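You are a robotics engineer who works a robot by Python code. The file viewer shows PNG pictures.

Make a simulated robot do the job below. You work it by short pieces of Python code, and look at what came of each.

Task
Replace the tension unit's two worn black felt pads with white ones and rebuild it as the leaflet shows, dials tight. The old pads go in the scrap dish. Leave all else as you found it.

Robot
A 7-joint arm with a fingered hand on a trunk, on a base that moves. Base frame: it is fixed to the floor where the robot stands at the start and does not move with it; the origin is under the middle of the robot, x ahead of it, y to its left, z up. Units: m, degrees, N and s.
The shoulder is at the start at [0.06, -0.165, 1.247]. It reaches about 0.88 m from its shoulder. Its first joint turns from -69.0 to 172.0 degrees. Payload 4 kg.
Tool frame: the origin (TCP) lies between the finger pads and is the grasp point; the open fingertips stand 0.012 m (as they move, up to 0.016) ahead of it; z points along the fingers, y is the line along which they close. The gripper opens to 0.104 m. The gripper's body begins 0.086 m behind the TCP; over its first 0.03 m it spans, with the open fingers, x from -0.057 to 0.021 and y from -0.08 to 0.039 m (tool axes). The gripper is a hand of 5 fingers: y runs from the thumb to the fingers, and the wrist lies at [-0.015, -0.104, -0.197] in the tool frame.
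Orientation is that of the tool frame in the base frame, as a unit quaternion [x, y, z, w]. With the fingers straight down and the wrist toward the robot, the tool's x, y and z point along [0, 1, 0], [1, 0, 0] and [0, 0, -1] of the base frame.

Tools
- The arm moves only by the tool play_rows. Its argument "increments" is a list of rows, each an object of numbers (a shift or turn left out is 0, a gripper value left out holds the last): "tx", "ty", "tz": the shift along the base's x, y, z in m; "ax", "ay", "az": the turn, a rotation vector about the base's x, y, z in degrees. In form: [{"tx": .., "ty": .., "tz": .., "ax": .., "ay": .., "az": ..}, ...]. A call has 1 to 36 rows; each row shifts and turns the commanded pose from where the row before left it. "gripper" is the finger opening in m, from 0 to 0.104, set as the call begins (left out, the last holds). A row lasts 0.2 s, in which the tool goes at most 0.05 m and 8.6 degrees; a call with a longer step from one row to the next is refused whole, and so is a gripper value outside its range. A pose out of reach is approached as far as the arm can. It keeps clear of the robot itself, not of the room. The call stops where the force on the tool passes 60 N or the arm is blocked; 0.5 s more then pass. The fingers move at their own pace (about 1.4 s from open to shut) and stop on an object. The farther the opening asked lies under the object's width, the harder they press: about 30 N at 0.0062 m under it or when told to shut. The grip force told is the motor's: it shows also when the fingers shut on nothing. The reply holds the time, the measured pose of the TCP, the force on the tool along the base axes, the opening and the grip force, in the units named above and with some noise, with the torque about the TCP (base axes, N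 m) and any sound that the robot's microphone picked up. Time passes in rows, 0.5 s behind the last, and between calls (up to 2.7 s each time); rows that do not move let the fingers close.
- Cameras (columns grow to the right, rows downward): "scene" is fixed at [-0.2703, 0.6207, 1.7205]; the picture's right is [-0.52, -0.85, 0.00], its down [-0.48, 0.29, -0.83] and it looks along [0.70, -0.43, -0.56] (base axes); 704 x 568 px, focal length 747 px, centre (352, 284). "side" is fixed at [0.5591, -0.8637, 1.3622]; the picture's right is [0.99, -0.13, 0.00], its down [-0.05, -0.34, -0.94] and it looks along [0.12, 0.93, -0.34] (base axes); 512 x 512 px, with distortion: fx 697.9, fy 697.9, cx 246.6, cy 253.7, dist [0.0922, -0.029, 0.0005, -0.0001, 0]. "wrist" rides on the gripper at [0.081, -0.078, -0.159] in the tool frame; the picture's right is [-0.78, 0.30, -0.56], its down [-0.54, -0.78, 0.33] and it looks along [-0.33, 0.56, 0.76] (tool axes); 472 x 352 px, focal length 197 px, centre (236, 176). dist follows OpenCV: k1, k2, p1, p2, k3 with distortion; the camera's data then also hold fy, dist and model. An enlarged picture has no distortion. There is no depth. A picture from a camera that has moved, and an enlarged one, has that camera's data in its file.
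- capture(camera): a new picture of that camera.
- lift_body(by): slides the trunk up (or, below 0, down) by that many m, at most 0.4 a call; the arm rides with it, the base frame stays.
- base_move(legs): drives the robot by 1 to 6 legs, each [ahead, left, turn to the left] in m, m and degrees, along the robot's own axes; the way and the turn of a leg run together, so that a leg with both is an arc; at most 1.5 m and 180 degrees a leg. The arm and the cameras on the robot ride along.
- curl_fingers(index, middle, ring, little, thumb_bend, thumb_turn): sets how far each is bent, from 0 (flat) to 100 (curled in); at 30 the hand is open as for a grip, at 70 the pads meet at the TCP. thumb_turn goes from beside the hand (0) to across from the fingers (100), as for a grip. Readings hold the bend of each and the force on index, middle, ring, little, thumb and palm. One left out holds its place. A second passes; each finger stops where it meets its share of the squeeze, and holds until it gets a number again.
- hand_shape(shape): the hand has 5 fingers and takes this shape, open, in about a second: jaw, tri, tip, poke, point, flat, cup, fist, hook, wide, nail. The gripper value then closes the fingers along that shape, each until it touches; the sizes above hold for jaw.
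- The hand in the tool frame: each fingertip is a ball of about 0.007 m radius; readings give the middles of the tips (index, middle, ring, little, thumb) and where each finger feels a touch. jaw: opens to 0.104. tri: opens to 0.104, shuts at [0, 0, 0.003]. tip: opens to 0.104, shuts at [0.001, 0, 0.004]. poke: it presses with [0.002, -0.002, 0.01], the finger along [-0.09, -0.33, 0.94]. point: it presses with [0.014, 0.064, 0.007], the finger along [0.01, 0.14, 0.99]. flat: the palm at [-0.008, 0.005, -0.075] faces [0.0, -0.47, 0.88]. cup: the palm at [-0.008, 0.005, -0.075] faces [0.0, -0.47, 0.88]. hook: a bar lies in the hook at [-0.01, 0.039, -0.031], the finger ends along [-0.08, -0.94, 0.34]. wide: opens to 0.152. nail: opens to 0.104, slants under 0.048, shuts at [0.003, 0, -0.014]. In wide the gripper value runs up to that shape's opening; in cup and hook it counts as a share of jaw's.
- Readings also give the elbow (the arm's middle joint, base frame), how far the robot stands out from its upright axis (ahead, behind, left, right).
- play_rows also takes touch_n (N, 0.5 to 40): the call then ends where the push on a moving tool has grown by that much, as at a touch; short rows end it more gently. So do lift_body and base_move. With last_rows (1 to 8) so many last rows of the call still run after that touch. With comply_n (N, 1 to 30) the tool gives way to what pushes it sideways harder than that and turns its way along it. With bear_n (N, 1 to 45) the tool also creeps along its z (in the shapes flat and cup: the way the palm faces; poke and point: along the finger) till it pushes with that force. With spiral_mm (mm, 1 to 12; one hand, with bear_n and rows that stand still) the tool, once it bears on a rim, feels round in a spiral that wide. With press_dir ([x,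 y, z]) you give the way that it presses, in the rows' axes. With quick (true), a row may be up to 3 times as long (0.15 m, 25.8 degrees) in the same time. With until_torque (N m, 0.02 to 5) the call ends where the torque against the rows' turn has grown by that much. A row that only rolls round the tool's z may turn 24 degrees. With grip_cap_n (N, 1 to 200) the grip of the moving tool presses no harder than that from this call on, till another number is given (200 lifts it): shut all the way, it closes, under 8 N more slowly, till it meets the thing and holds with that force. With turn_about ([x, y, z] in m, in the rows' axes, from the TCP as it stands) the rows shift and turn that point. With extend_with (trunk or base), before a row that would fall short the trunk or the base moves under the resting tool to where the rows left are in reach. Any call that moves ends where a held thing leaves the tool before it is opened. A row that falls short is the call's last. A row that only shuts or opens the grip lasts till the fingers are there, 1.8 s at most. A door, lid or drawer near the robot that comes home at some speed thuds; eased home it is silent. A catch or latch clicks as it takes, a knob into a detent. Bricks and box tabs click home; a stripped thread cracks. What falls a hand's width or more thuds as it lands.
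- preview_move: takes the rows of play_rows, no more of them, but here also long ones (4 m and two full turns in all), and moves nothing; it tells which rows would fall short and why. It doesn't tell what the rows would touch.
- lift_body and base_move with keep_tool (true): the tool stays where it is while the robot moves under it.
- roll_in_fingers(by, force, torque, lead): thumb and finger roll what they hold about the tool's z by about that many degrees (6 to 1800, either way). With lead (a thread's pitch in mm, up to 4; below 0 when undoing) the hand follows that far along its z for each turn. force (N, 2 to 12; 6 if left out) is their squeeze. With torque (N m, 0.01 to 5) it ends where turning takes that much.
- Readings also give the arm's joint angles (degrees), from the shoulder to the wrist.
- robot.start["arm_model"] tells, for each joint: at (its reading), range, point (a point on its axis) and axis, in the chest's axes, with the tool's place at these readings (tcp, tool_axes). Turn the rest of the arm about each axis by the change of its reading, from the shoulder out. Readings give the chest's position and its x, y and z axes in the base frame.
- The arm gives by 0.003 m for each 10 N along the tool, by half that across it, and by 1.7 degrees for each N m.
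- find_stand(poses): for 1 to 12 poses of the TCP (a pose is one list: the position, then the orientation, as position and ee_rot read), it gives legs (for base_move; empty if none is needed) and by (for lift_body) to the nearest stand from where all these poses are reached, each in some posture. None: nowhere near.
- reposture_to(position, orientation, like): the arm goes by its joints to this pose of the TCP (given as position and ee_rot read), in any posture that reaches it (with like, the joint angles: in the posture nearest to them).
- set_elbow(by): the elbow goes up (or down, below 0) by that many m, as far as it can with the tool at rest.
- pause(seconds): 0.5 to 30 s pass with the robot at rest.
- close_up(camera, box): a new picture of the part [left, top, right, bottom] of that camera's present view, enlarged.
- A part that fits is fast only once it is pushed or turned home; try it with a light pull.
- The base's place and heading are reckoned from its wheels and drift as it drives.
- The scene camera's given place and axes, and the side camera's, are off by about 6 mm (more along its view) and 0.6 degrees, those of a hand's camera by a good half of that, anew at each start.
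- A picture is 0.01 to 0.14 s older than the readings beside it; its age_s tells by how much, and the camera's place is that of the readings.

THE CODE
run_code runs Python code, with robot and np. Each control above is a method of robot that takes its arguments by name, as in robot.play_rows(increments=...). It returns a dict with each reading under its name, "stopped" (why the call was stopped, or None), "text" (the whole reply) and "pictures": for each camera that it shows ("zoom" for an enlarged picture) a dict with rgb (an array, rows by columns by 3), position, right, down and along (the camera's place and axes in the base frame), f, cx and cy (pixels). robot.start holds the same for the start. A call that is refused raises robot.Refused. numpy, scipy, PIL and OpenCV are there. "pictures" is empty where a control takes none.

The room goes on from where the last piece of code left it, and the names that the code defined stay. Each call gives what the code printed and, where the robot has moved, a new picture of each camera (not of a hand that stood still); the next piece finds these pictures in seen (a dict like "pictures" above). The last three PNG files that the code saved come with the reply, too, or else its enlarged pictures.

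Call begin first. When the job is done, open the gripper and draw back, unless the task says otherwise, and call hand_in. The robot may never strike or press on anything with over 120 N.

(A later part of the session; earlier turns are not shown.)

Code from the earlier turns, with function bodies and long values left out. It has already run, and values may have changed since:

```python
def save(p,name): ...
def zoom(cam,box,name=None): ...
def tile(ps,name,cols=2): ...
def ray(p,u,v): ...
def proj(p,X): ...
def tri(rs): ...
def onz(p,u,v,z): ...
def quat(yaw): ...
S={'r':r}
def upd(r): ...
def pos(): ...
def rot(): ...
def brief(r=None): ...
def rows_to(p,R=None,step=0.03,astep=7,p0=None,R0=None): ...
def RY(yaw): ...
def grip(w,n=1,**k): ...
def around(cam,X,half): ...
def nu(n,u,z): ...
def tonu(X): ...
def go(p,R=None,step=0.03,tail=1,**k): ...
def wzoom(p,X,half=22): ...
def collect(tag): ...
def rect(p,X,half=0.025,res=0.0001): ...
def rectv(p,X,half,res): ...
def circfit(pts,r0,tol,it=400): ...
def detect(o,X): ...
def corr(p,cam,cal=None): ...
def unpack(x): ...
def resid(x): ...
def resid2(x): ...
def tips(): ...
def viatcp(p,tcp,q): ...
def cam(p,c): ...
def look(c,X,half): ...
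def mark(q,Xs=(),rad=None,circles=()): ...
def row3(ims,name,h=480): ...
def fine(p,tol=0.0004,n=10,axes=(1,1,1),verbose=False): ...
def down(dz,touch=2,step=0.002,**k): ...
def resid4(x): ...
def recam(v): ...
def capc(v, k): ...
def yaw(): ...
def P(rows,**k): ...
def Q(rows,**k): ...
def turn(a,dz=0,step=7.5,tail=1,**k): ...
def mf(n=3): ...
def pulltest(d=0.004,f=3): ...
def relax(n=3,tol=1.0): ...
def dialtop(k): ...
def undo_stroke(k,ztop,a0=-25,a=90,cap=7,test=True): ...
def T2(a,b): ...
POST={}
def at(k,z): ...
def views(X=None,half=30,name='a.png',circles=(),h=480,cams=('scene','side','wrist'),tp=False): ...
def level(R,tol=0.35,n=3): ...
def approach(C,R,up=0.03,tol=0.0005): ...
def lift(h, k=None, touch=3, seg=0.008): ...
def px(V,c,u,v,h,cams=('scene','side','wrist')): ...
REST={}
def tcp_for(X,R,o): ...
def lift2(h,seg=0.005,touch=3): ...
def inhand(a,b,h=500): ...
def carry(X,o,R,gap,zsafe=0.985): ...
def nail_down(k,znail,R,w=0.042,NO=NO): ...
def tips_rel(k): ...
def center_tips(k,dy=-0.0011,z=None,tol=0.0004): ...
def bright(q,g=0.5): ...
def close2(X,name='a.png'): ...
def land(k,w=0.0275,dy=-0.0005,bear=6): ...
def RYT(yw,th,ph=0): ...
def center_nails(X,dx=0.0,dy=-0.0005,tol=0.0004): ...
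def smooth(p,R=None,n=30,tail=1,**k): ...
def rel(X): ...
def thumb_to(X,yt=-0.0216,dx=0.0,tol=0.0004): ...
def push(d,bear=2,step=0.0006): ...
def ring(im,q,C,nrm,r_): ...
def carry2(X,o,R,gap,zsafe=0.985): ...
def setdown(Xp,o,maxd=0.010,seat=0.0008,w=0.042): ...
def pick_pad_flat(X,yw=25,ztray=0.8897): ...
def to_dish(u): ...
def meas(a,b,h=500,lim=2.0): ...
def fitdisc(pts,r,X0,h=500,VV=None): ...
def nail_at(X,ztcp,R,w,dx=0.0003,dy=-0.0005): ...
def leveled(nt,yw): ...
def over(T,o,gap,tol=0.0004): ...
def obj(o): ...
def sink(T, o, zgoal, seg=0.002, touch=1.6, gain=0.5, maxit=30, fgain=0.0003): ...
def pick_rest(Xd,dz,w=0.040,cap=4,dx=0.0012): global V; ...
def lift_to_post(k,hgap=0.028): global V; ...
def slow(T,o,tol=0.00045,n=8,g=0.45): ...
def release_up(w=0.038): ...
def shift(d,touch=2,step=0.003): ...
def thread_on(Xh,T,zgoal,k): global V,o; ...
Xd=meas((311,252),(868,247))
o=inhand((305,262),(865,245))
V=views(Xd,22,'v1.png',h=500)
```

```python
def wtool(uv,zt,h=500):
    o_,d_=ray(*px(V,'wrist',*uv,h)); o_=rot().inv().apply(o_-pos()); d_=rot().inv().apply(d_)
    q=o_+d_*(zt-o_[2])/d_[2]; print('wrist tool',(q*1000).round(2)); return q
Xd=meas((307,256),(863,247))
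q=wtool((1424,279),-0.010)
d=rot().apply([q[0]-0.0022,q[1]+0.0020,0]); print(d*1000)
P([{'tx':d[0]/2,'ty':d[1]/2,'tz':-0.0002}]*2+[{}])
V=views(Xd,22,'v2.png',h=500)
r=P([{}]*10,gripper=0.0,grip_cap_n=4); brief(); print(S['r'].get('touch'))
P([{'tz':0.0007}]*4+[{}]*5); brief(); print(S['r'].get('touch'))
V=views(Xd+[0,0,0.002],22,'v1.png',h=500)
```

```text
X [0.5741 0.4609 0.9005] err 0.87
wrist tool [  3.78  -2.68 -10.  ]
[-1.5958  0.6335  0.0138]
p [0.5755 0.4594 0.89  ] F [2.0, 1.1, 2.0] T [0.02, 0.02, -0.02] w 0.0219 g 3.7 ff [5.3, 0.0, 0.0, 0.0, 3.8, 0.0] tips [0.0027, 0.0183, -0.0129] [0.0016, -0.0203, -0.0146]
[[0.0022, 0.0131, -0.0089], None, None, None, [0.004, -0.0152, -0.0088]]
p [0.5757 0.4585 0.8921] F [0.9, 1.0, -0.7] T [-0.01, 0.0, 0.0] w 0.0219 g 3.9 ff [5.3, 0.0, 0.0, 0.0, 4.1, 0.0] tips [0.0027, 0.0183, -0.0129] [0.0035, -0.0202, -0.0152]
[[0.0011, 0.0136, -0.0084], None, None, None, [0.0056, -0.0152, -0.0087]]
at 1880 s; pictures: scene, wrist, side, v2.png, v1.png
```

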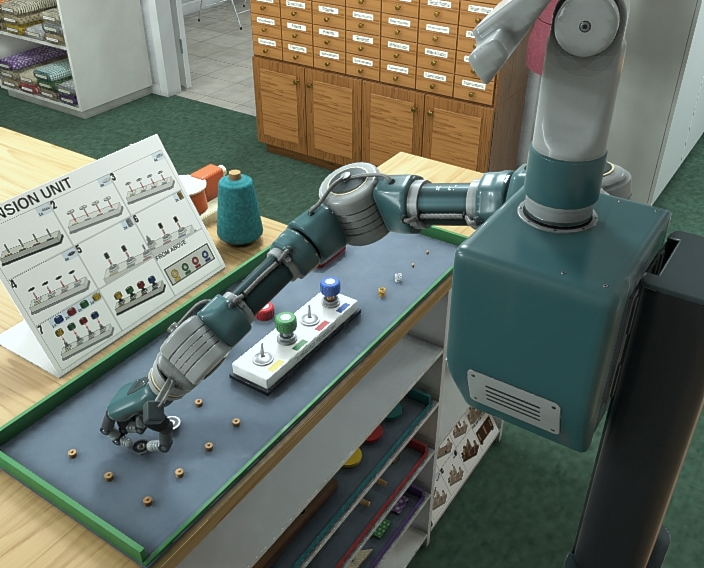

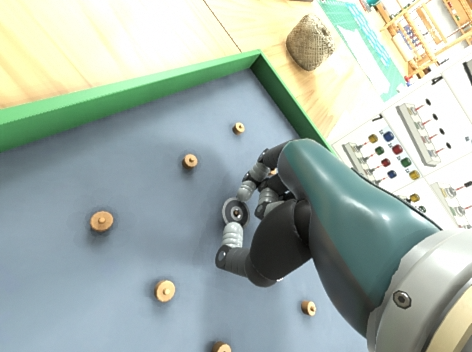

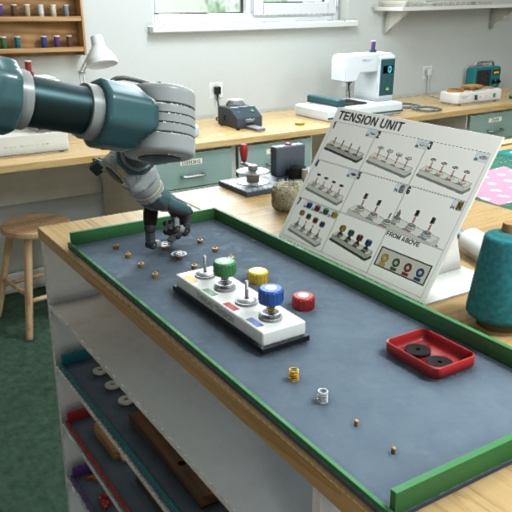

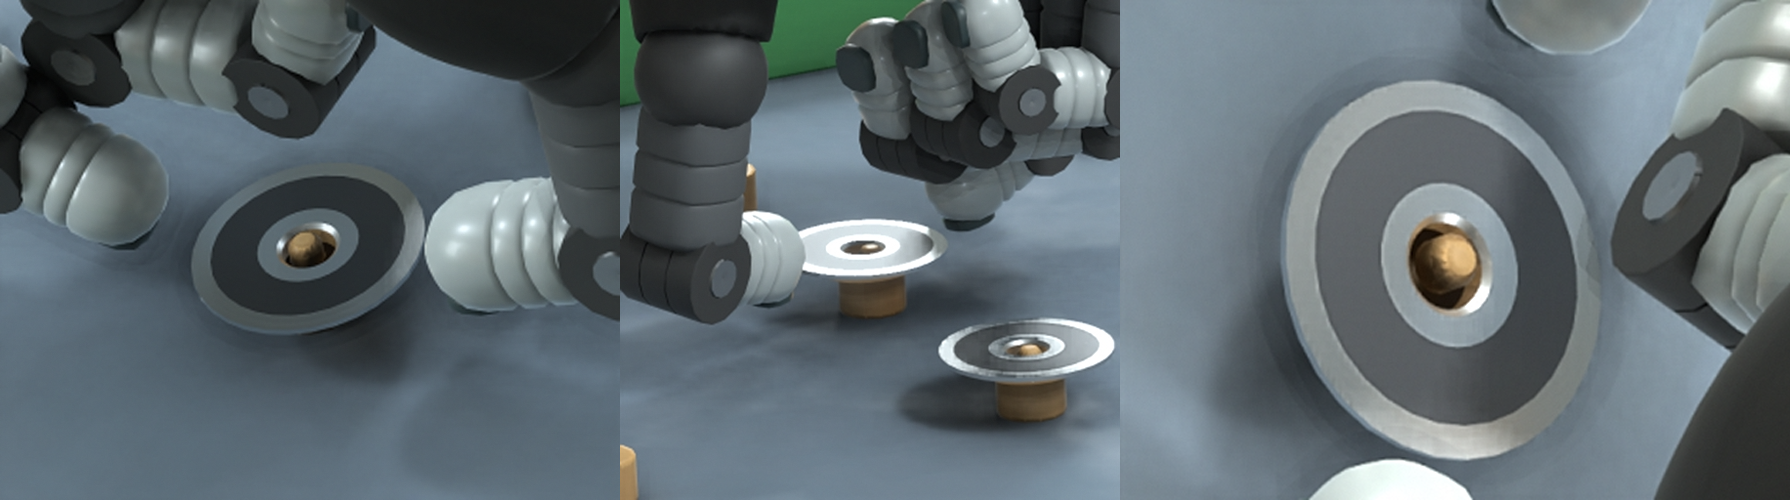

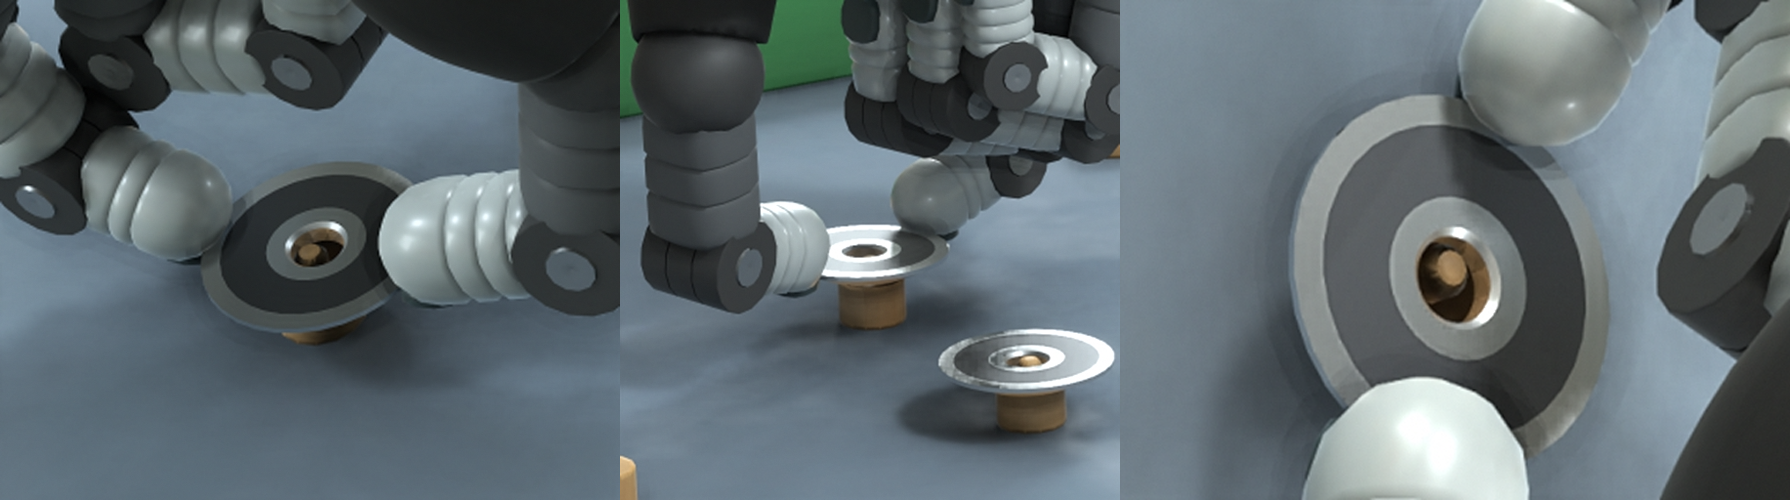

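```python
lift_to_post('Y',0.030)
```

```text
p [0.5755 0.4592 0.9051] F [-0.3, 0.3, 0.5] T [0.0, 0.01, 0.02] w 0.0218 g 4.2 ff [4.9, 0.1, 0.0, 0.0, 4.8, 0.1] tips [0.0027, 0.0183, -0.0129] [0.0035, -0.0202, -0.0152]
p [0.633  0.2239 0.9755] F [-0.7, 0.3, 0.7] T [-0.02, 0.0, 0.02] w 0.0218 g 3.8 ff [5.1, 0.1, 0.0, 0.1, 5.3, 0.1] tips [0.0027, 0.0183, -0.0129] [0.0035, -0.0202, -0.0152]
[0.5922, -0.1696, 1.2548]
at 1892 s; pictures: scene, wrist, side, v1.png
```

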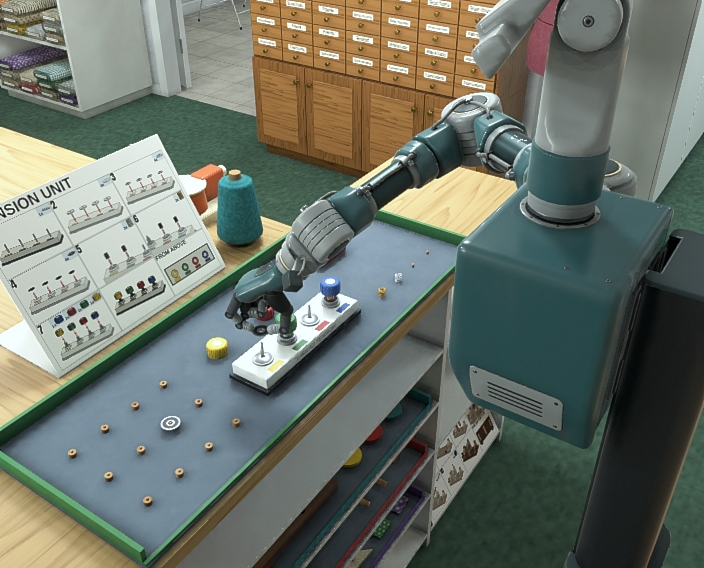

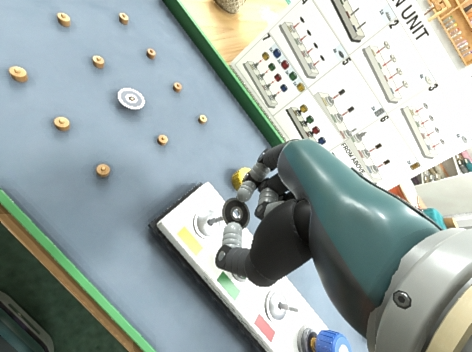

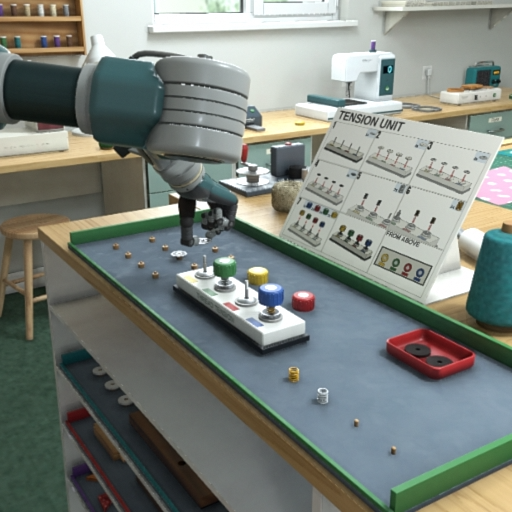

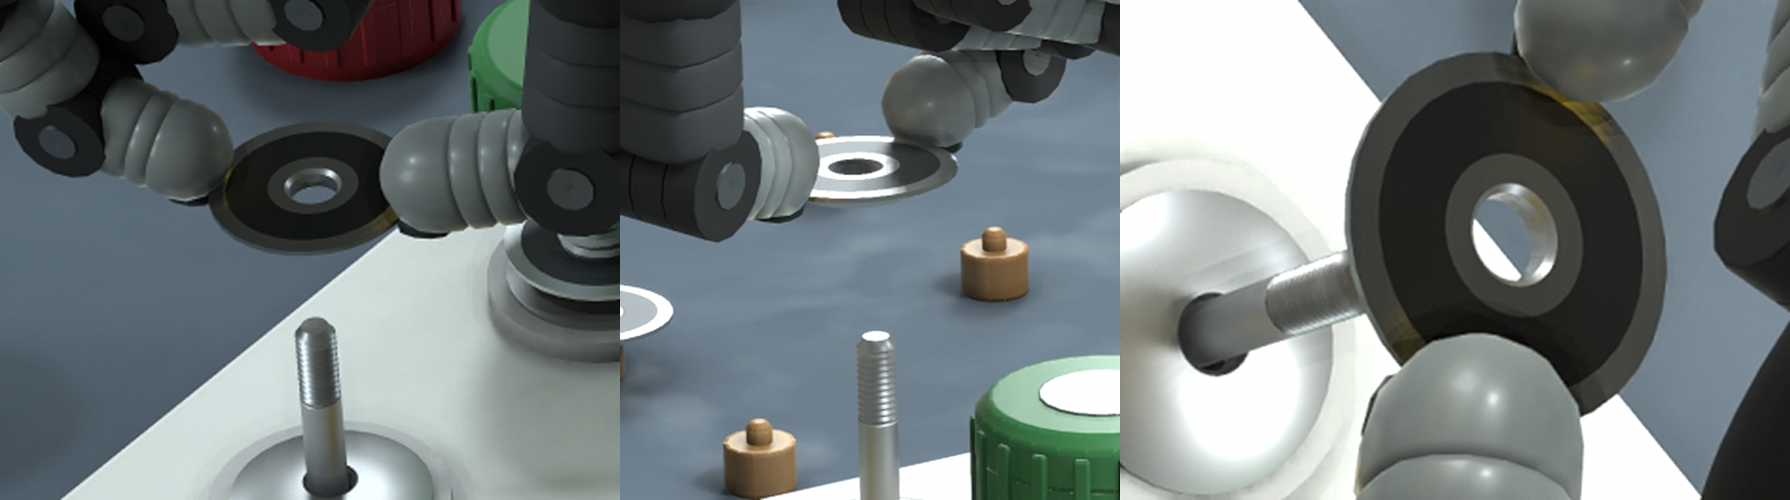

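```python
T=meas((315,324),(875,335)); POST['Y']=T
Xh=meas((313,186),(856,166)); print((Xh-T)*1000)
shift(T+[0,0,0.0060]-Xh)
V=views(T+[0,0,0.003],18,'v1.png',h=500)
```

```text
X [0.6336 0.2244 0.9593] err 0.25
X [0.6313 0.2238 0.9857] err 0.03
[-2.3256 -0.6129 26.448 ]
at 1895 s; pictures: scene, wrist, side, v1.png
```

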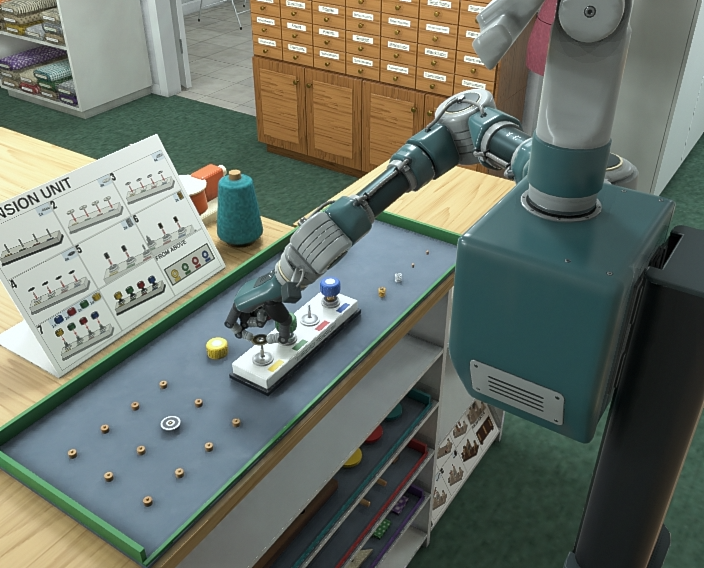

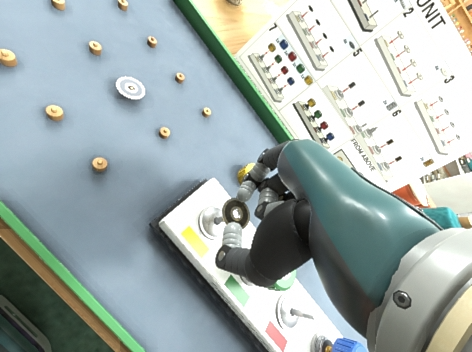

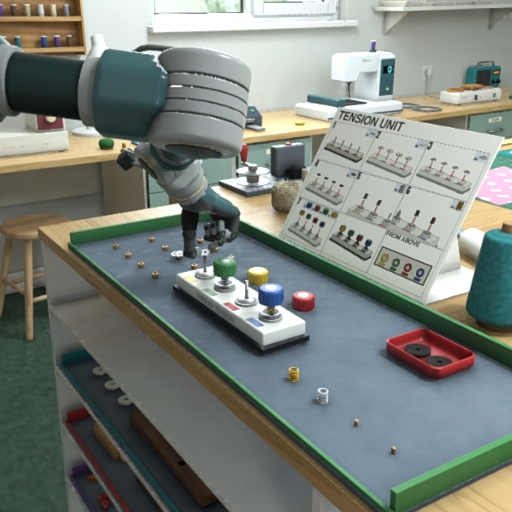

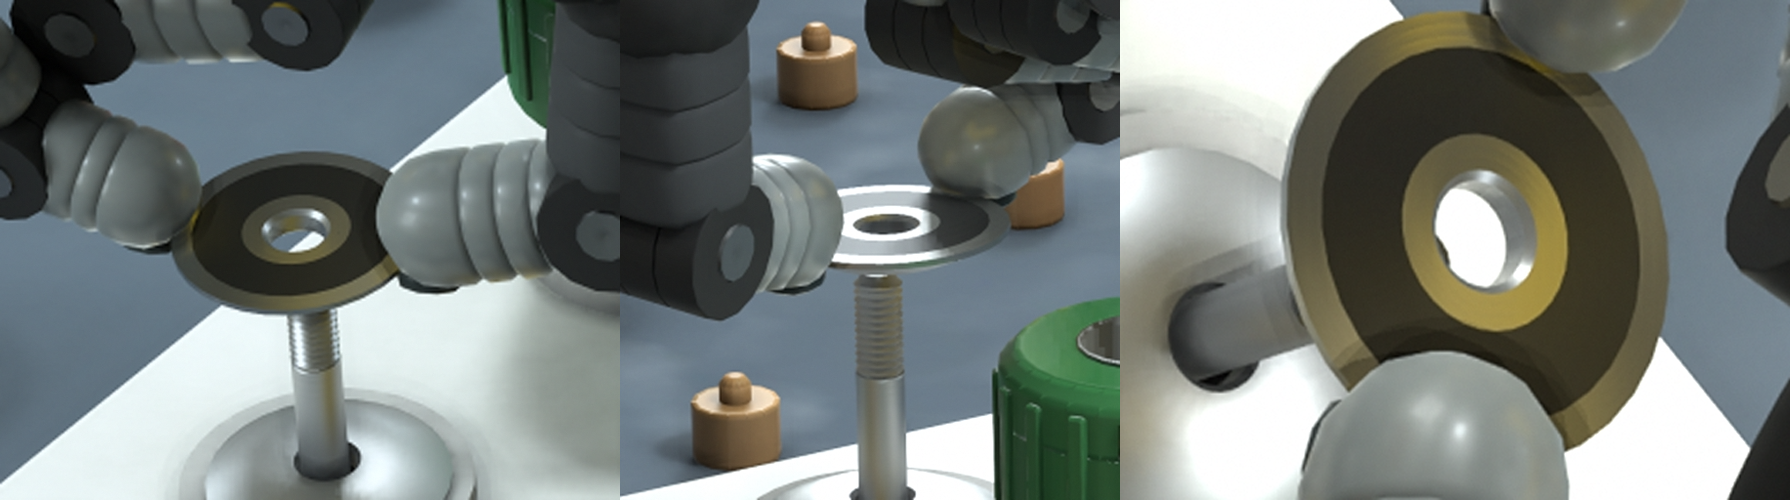

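```python
Xh=meas((296,229),(886,224)); print((Xh-T)*1000, S['r']['trunk travel left (down, up)'], S['r']['chest position'])
shift((T+[0,0,0.0048]-Xh)*[0.8,0.8,1])
V=views(T+[0,0,0.003],18,'v1.png',h=500)
```

```text
X [0.6349 0.225  0.9649] err 0.35
[1.3391 0.5827 5.6604] [-0.791, 0.119] [0.1498, 0.0523, 1.2956]
at 1896 s; pictures: scene, wrist, side, v1.png
```

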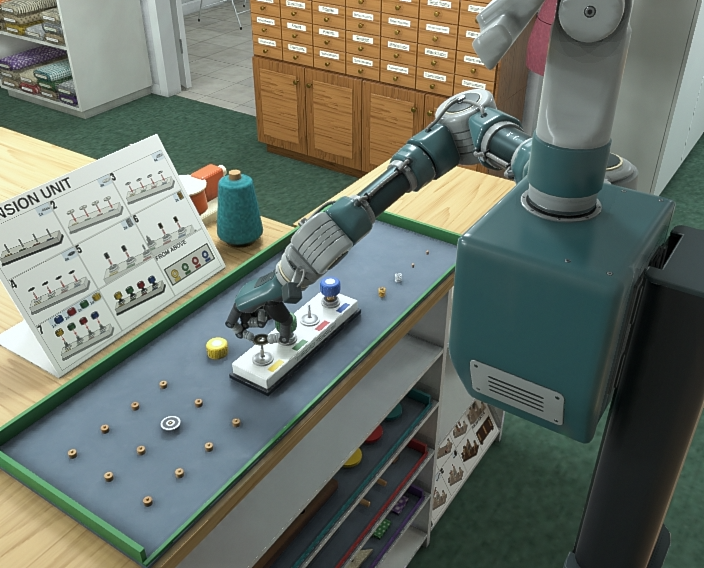

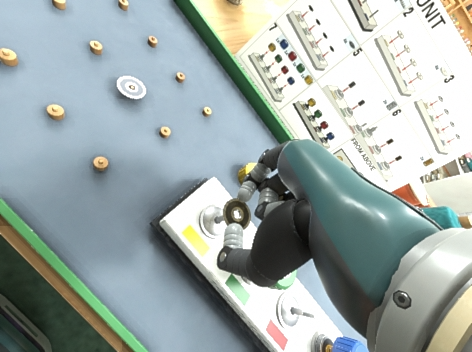

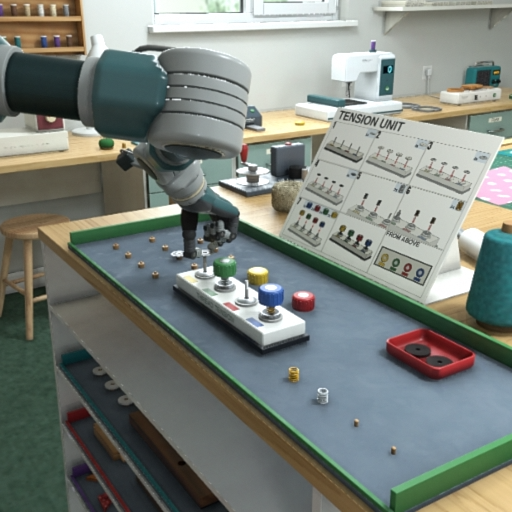

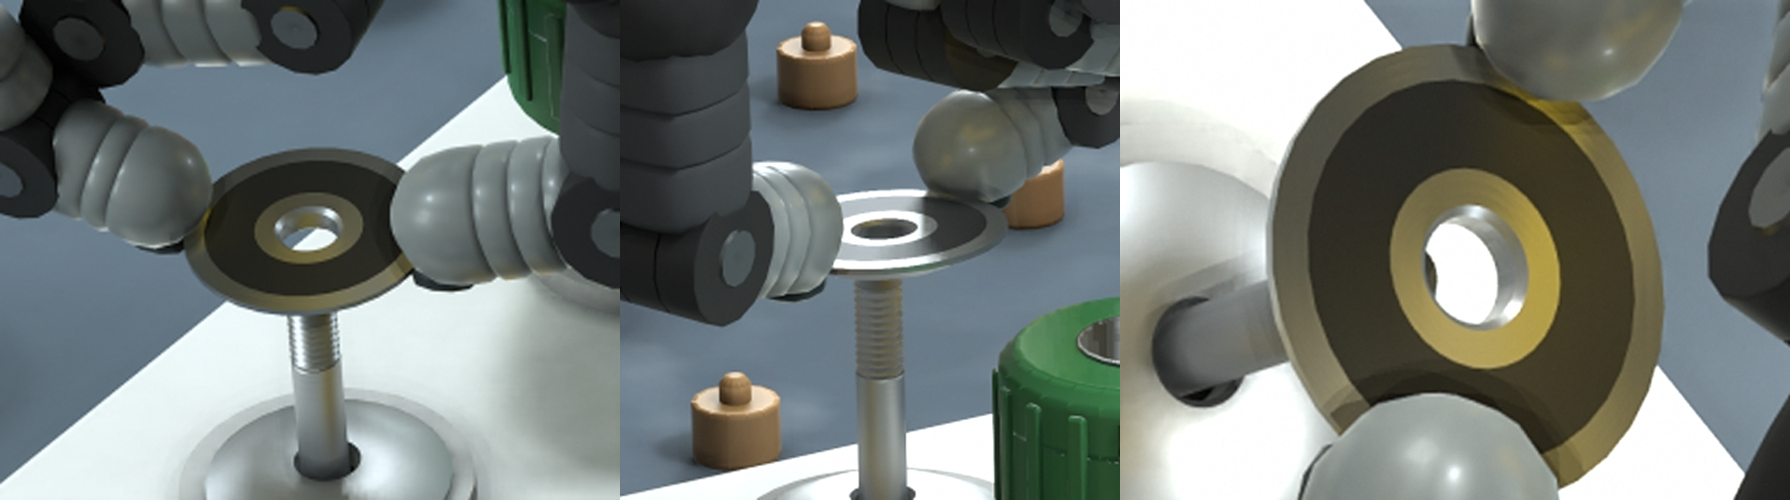

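```python
Xh=meas((309,228),(884,228))
thread_on(Xh,T,0.9348,'Y')
```

```text
X [0.6345 0.2236 0.9649] err 0.14
offset [ 0.89 -0.86  5.6 ]
[ 0.  -0.2  3.6] [-0.1 -0.2 -0.4]  | [0.9 0.2 1.7] [-0.4 -0.2 -0. ]  | [-0.3 -0.5  0.2] [ 0.  -0.2  0.1]  | [-0.8 -0.3 -1.9] [ 0.5  0.5 -0.1]  | [ 0.3 -2.5 -5.9] [ 0.2  0.1 -0.2]  | True
p [0.6354 0.2222 0.9423] F [-0.3, 1.1, -0.2] T [0.0, 0.01, -0.01] w 0.0207 g 3.4 ff [6.9, 0.0, 0.0, 0.0, 7.0, 0.1] tips [0.0025, 0.0161, -0.0133] [0.0021, -0.0197, -0.0151]
[-0.4 -0.5 -7.9] [0.3 0.2 0.5]  | [  0.4  -0.1 -11.9] [-0.1 -0.2  0.3]  | [ -0.8  -0.2 -17.4] [1.1 0.5 0.2]  | [  0.6  -1.2 -21.6] [-0.7 -0.1  0.4]  | [  0.2   0.5 -22.9] [-0.3 -0.9  0.2]  | [  0.2  -0.  -25.4] [-0.2  0.2  0.1]  | True
p [0.6356 0.2245 0.9228] F [-0.5, -0.8, 1.0] T [0.04, 0.0, 0.03] w 0.0205 g 3.9 ff [7.7, 0.0, 0.1, 0.1, 6.8, 0.1] tips [0.0018, 0.0166, -0.0139] [0.0013, -0.0206, -0.015]
[[0.0011, 0.0129, -0.0079], None, None, None, [0.0038, -0.0154, -0.008]] [0.6341 0.2243 0.9339]
at 1918 s; pictures: scene, wrist, side, v0.png, v1.png
```

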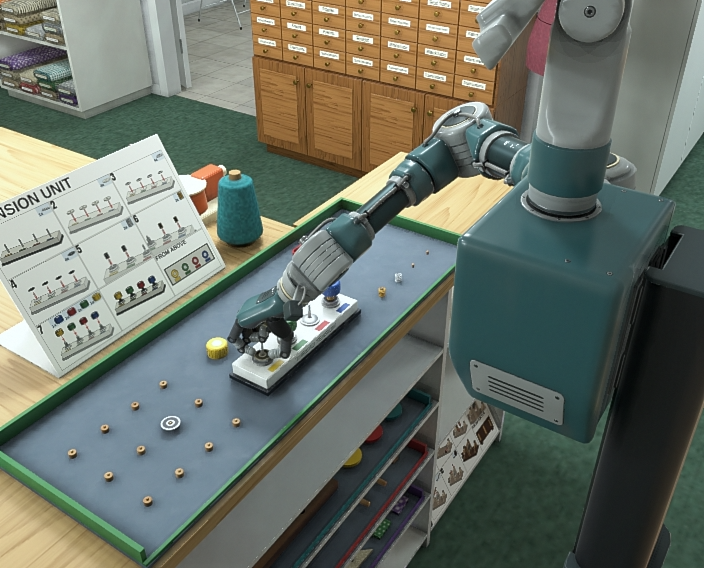

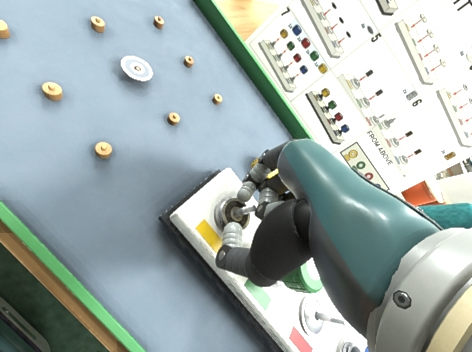

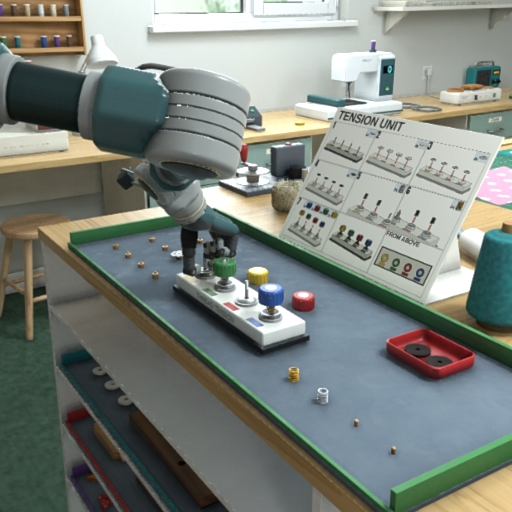

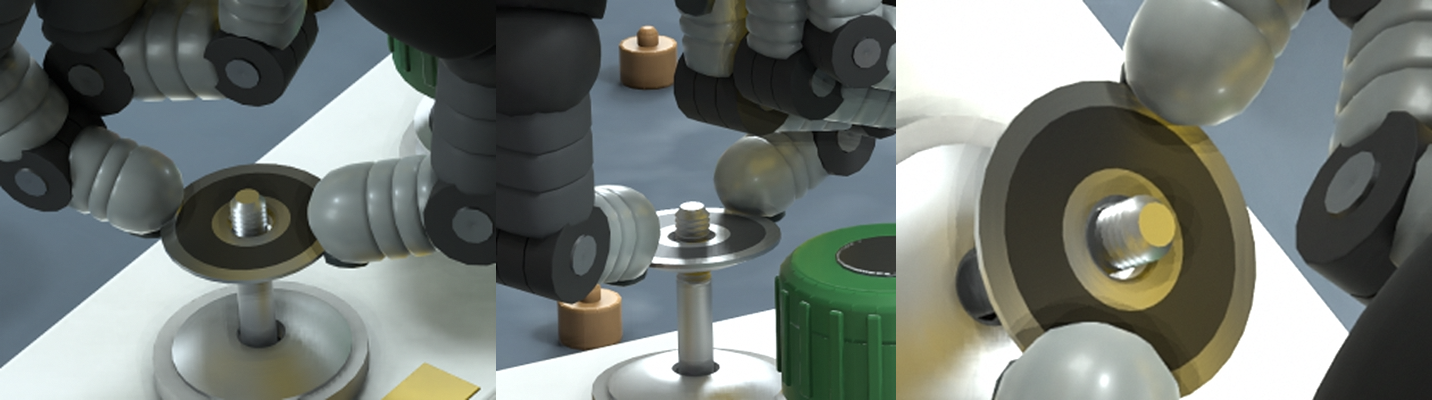

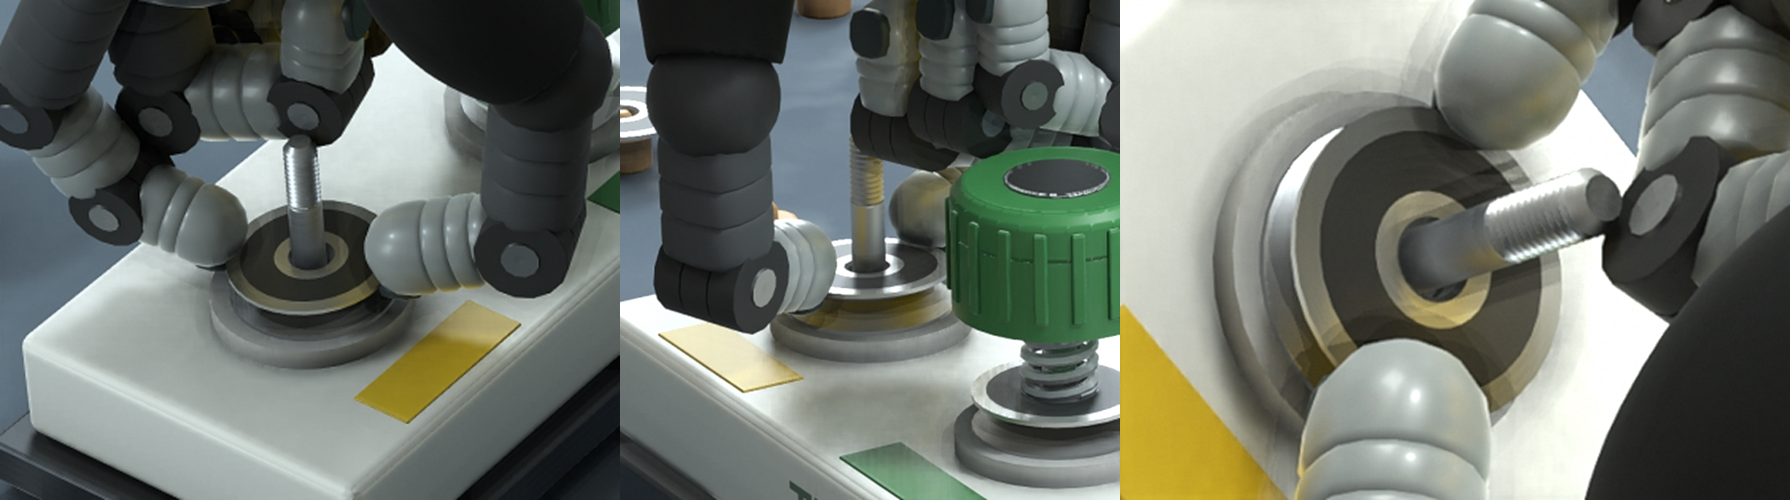

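```python
release_up(0.039)
R=RYT(45,0); C=tcp_for(np.r_[REST[5][:2],1.0],R,[0.002,-0.0008,-0.008])
smooth(np.r_[C[:2],0.995],R,n=20)
Vy=views(at('Y',0.935),24,'v2.png',h=450,cams=('scene','side'))
ok=nail_at(REST[5],0.9004-0.0105,R,0.040,dx=0.0,dy=-0.0002)
V=views(REST[5],22,'v1.png',h=500); print(S['r']['trunk travel left (down, up)'])
```

```text
p [0.6361 0.2246 0.9224] F [0.2, 0.4, -0.1] T [0.0, -0.02, 0.0] w 0.0409 g 0.1 ff [0.1, 0.0, 0.0, 0.0, 0.0, 0.0] tips [0.0009, 0.027, -0.0136] [0.0001, -0.027, -0.015]
[array([-1.7, 27.1, -4.2]), array([ -1.9, -27.2,  -5.1])] [0.602  0.4022 0.8912]
[-0.778, 0.132]
at 1945 s; pictures: scene, wrist, side, v2.png, v1.png
```

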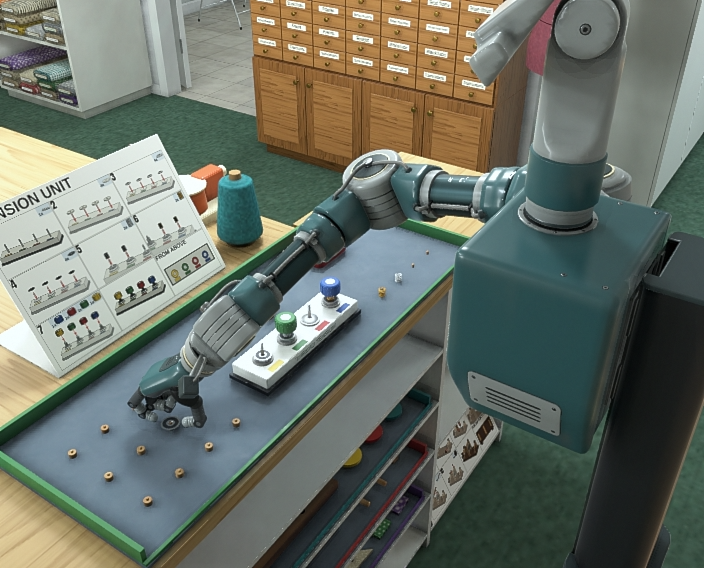

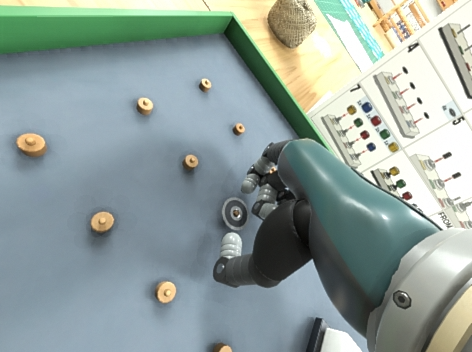

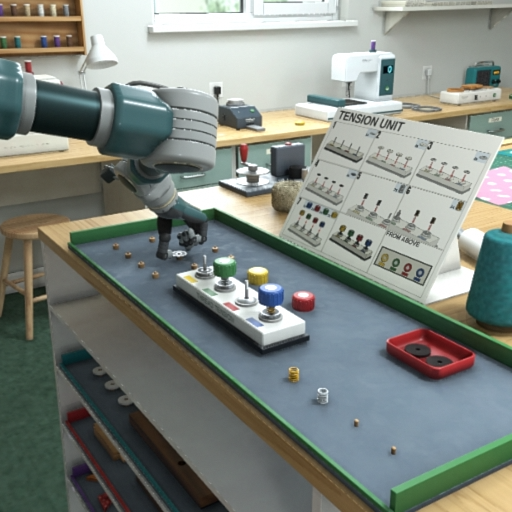

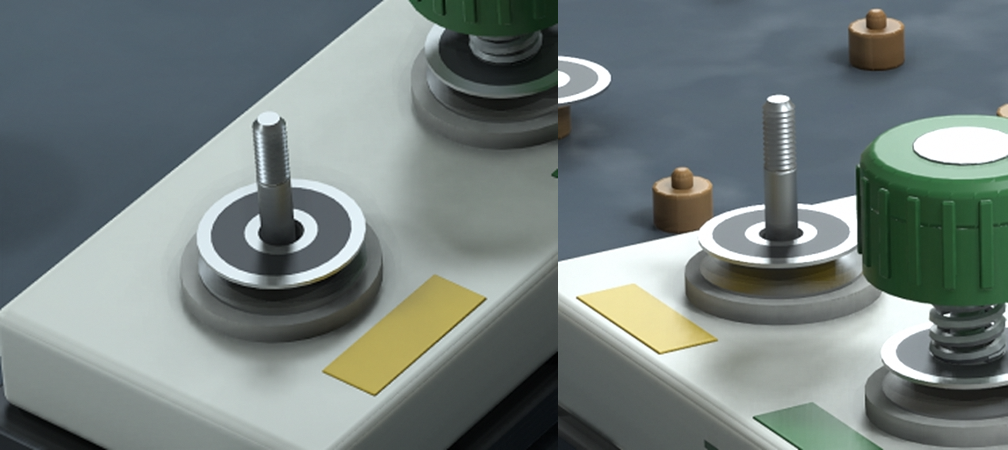

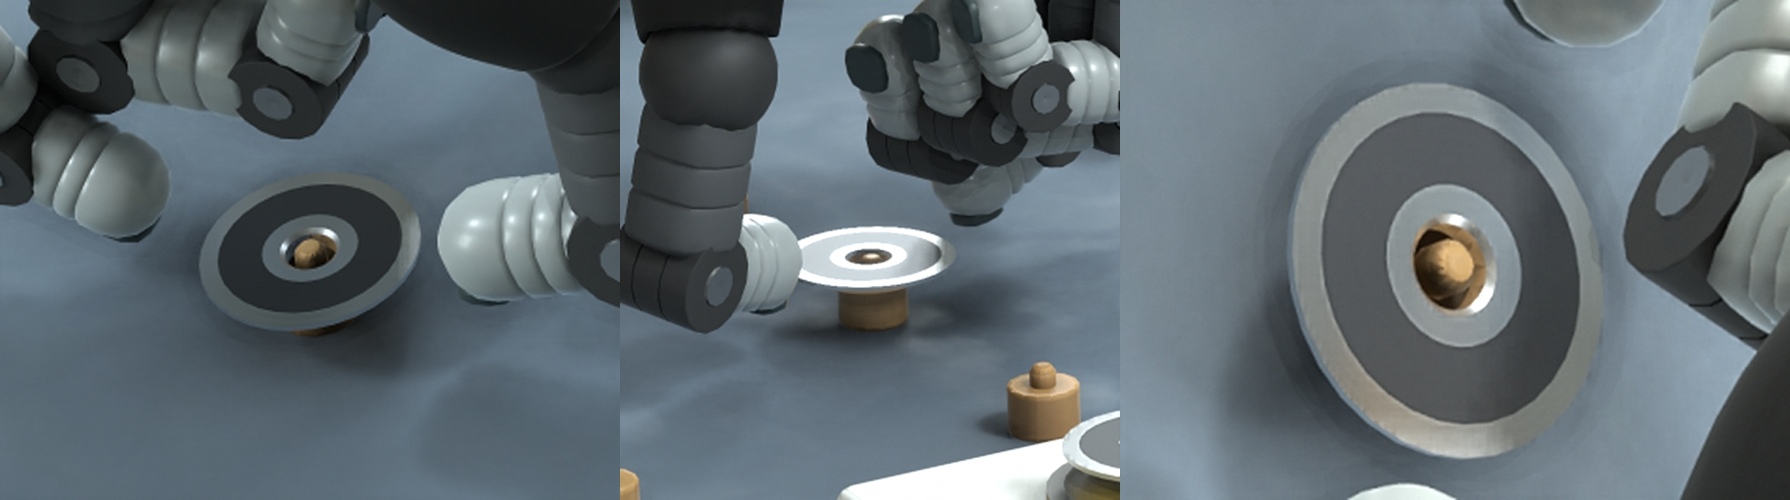

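```python
Xd=meas((310,248),(869,256))
q=wtool((1454,265),-0.0095)
d=rot().apply([q[0]-0.0022,q[1]+0.0020,0]); print(d*1000)
P([{'tx':d[0]*0.4,'ty':d[1]*0.4,'tz':-0.0004}]*2+[{}])
V=views(Xd,22,'v2.png',h=400)
r=P([{}]*10,gripper=0.0,grip_cap_n=4); brief(); print(S['r'].get('touch'))
P([{'tz':0.0007}]*4+[{}]*5); brief(); print(S['r'].get('touch'))
V=views(Xd+[0,0,0.002],22,'v1.png',h=500)
```

```text
X [0.5995 0.4042 0.9005] err 0.64
wrist tool [ 2.   -1.38 -9.5 ]
[0.5803 0.2972 0.    ]
p [0.6021 0.404  0.8908] F [-0.8, -1.1, 1.8] T [0.01, 0.01, -0.02] w 0.021 g 4.4 ff [4.9, 0.0, 0.0, 0.0, 6.3, 0.1] tips [0.0032, 0.0173, -0.0131] [0.0016, -0.0199, -0.0157]
[[0.002, 0.0127, -0.0083], None, None, None, [0.0002, -0.0147, -0.0074]]
p [0.6009 0.4031 0.8925] F [2.0, 1.4, -1.1] T [-0.02, 0.03, -0.03] w 0.0206 g 3.8 ff [4.7, 0.1, 0.0, 0.0, 4.4, 0.0] tips [0.0029, 0.0184, -0.0129] [0.0018, -0.0185, -0.015]
[[0.0024, 0.0138, -0.0073], None, None, None, [0.0009, -0.0139, -0.0087]]
at 1951 s; pictures: scene, wrist, side, v2.png, v1.png
```

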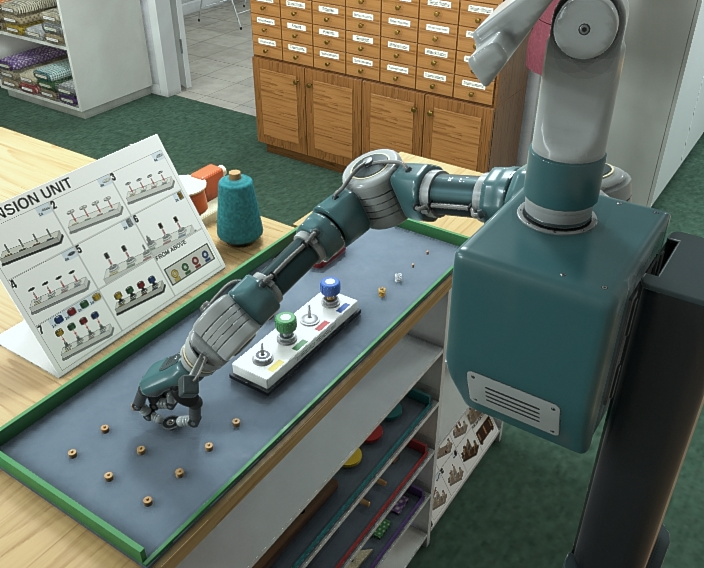

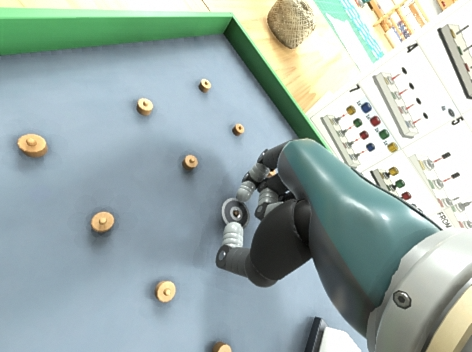

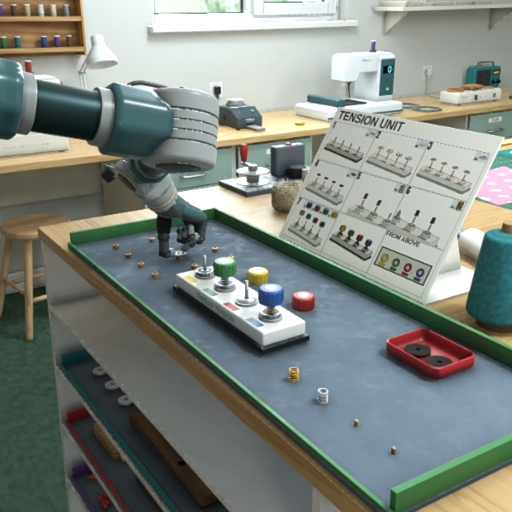

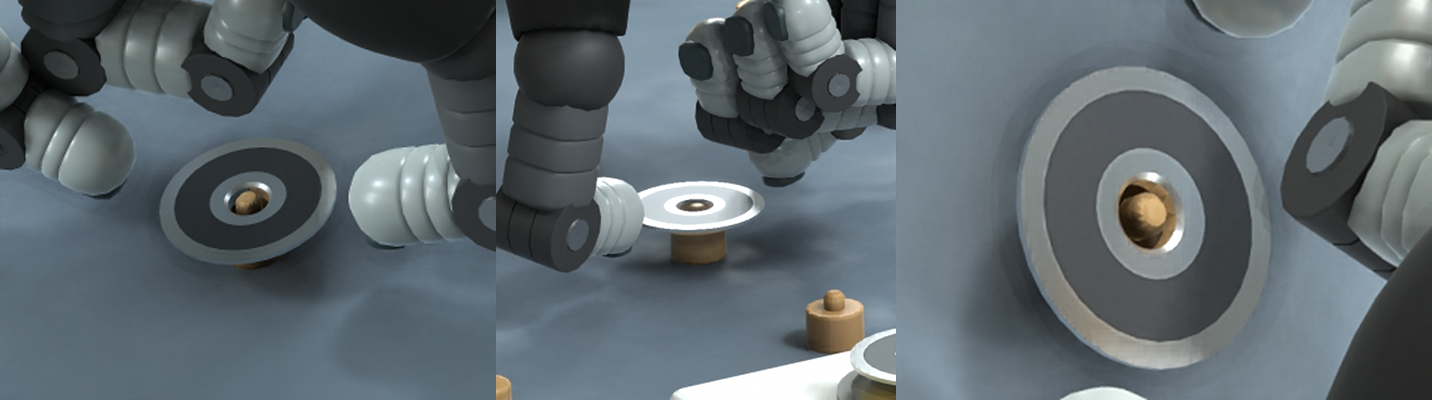

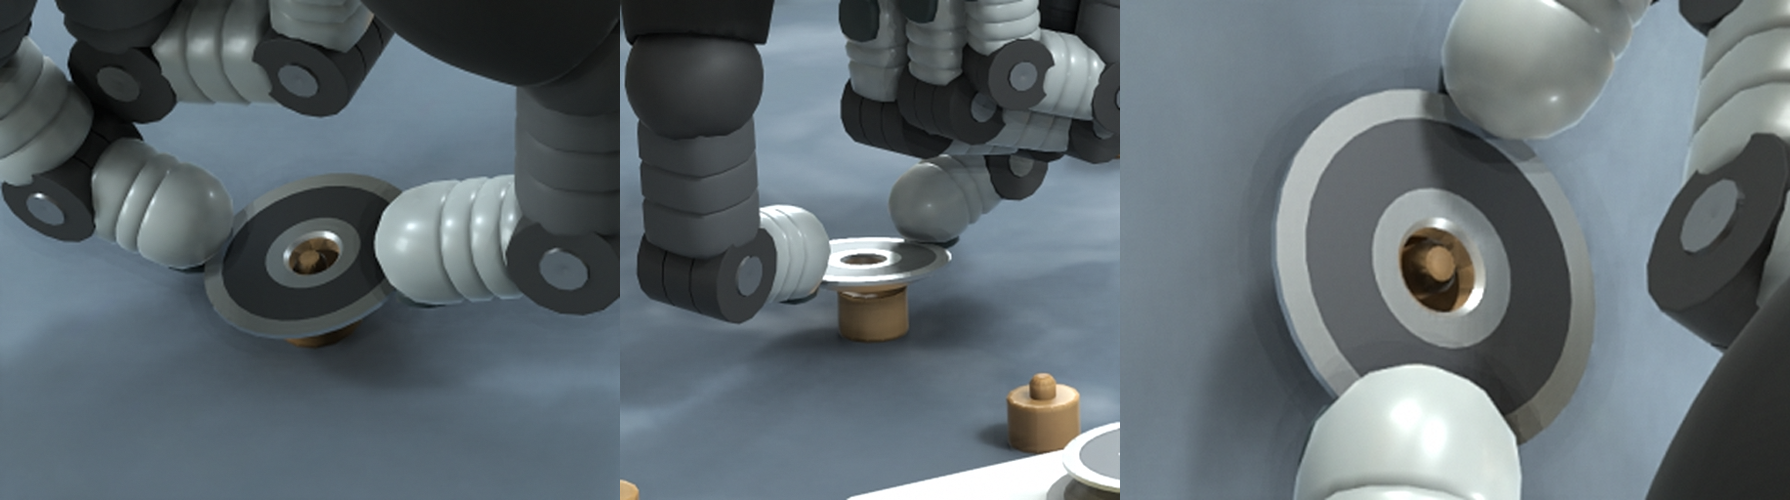

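```python
print(mf(4)); lift_to_post('R',0.030)
```

```text
[ 2.03  1.28 -0.91]
p [0.6004 0.403  0.9087] F [0.5, -0.3, 1.0] T [-0.01, 0.0, 0.0] w 0.0213 g 3.9 ff [4.4, 0.1, 0.1, 0.0, 5.8, 0.0] tips [0.0019, 0.0173, -0.0129] [0.0019, -0.0198, -0.0148]
p [0.6899 0.1018 0.978 ] F [0.4, -0.1, -0.7] T [-0.03, 0.01, 0.0] w 0.0213 g 3.9 ff [4.3, 0.1, 0.0, 0.0, 6.3, 0.0] tips [0.0018, 0.0172, -0.0139] [0.0019, -0.0198, -0.0148]
[0.54, -0.2758, 1.2682]
at 1965 s; pictures: scene, wrist, side, v1.png
```

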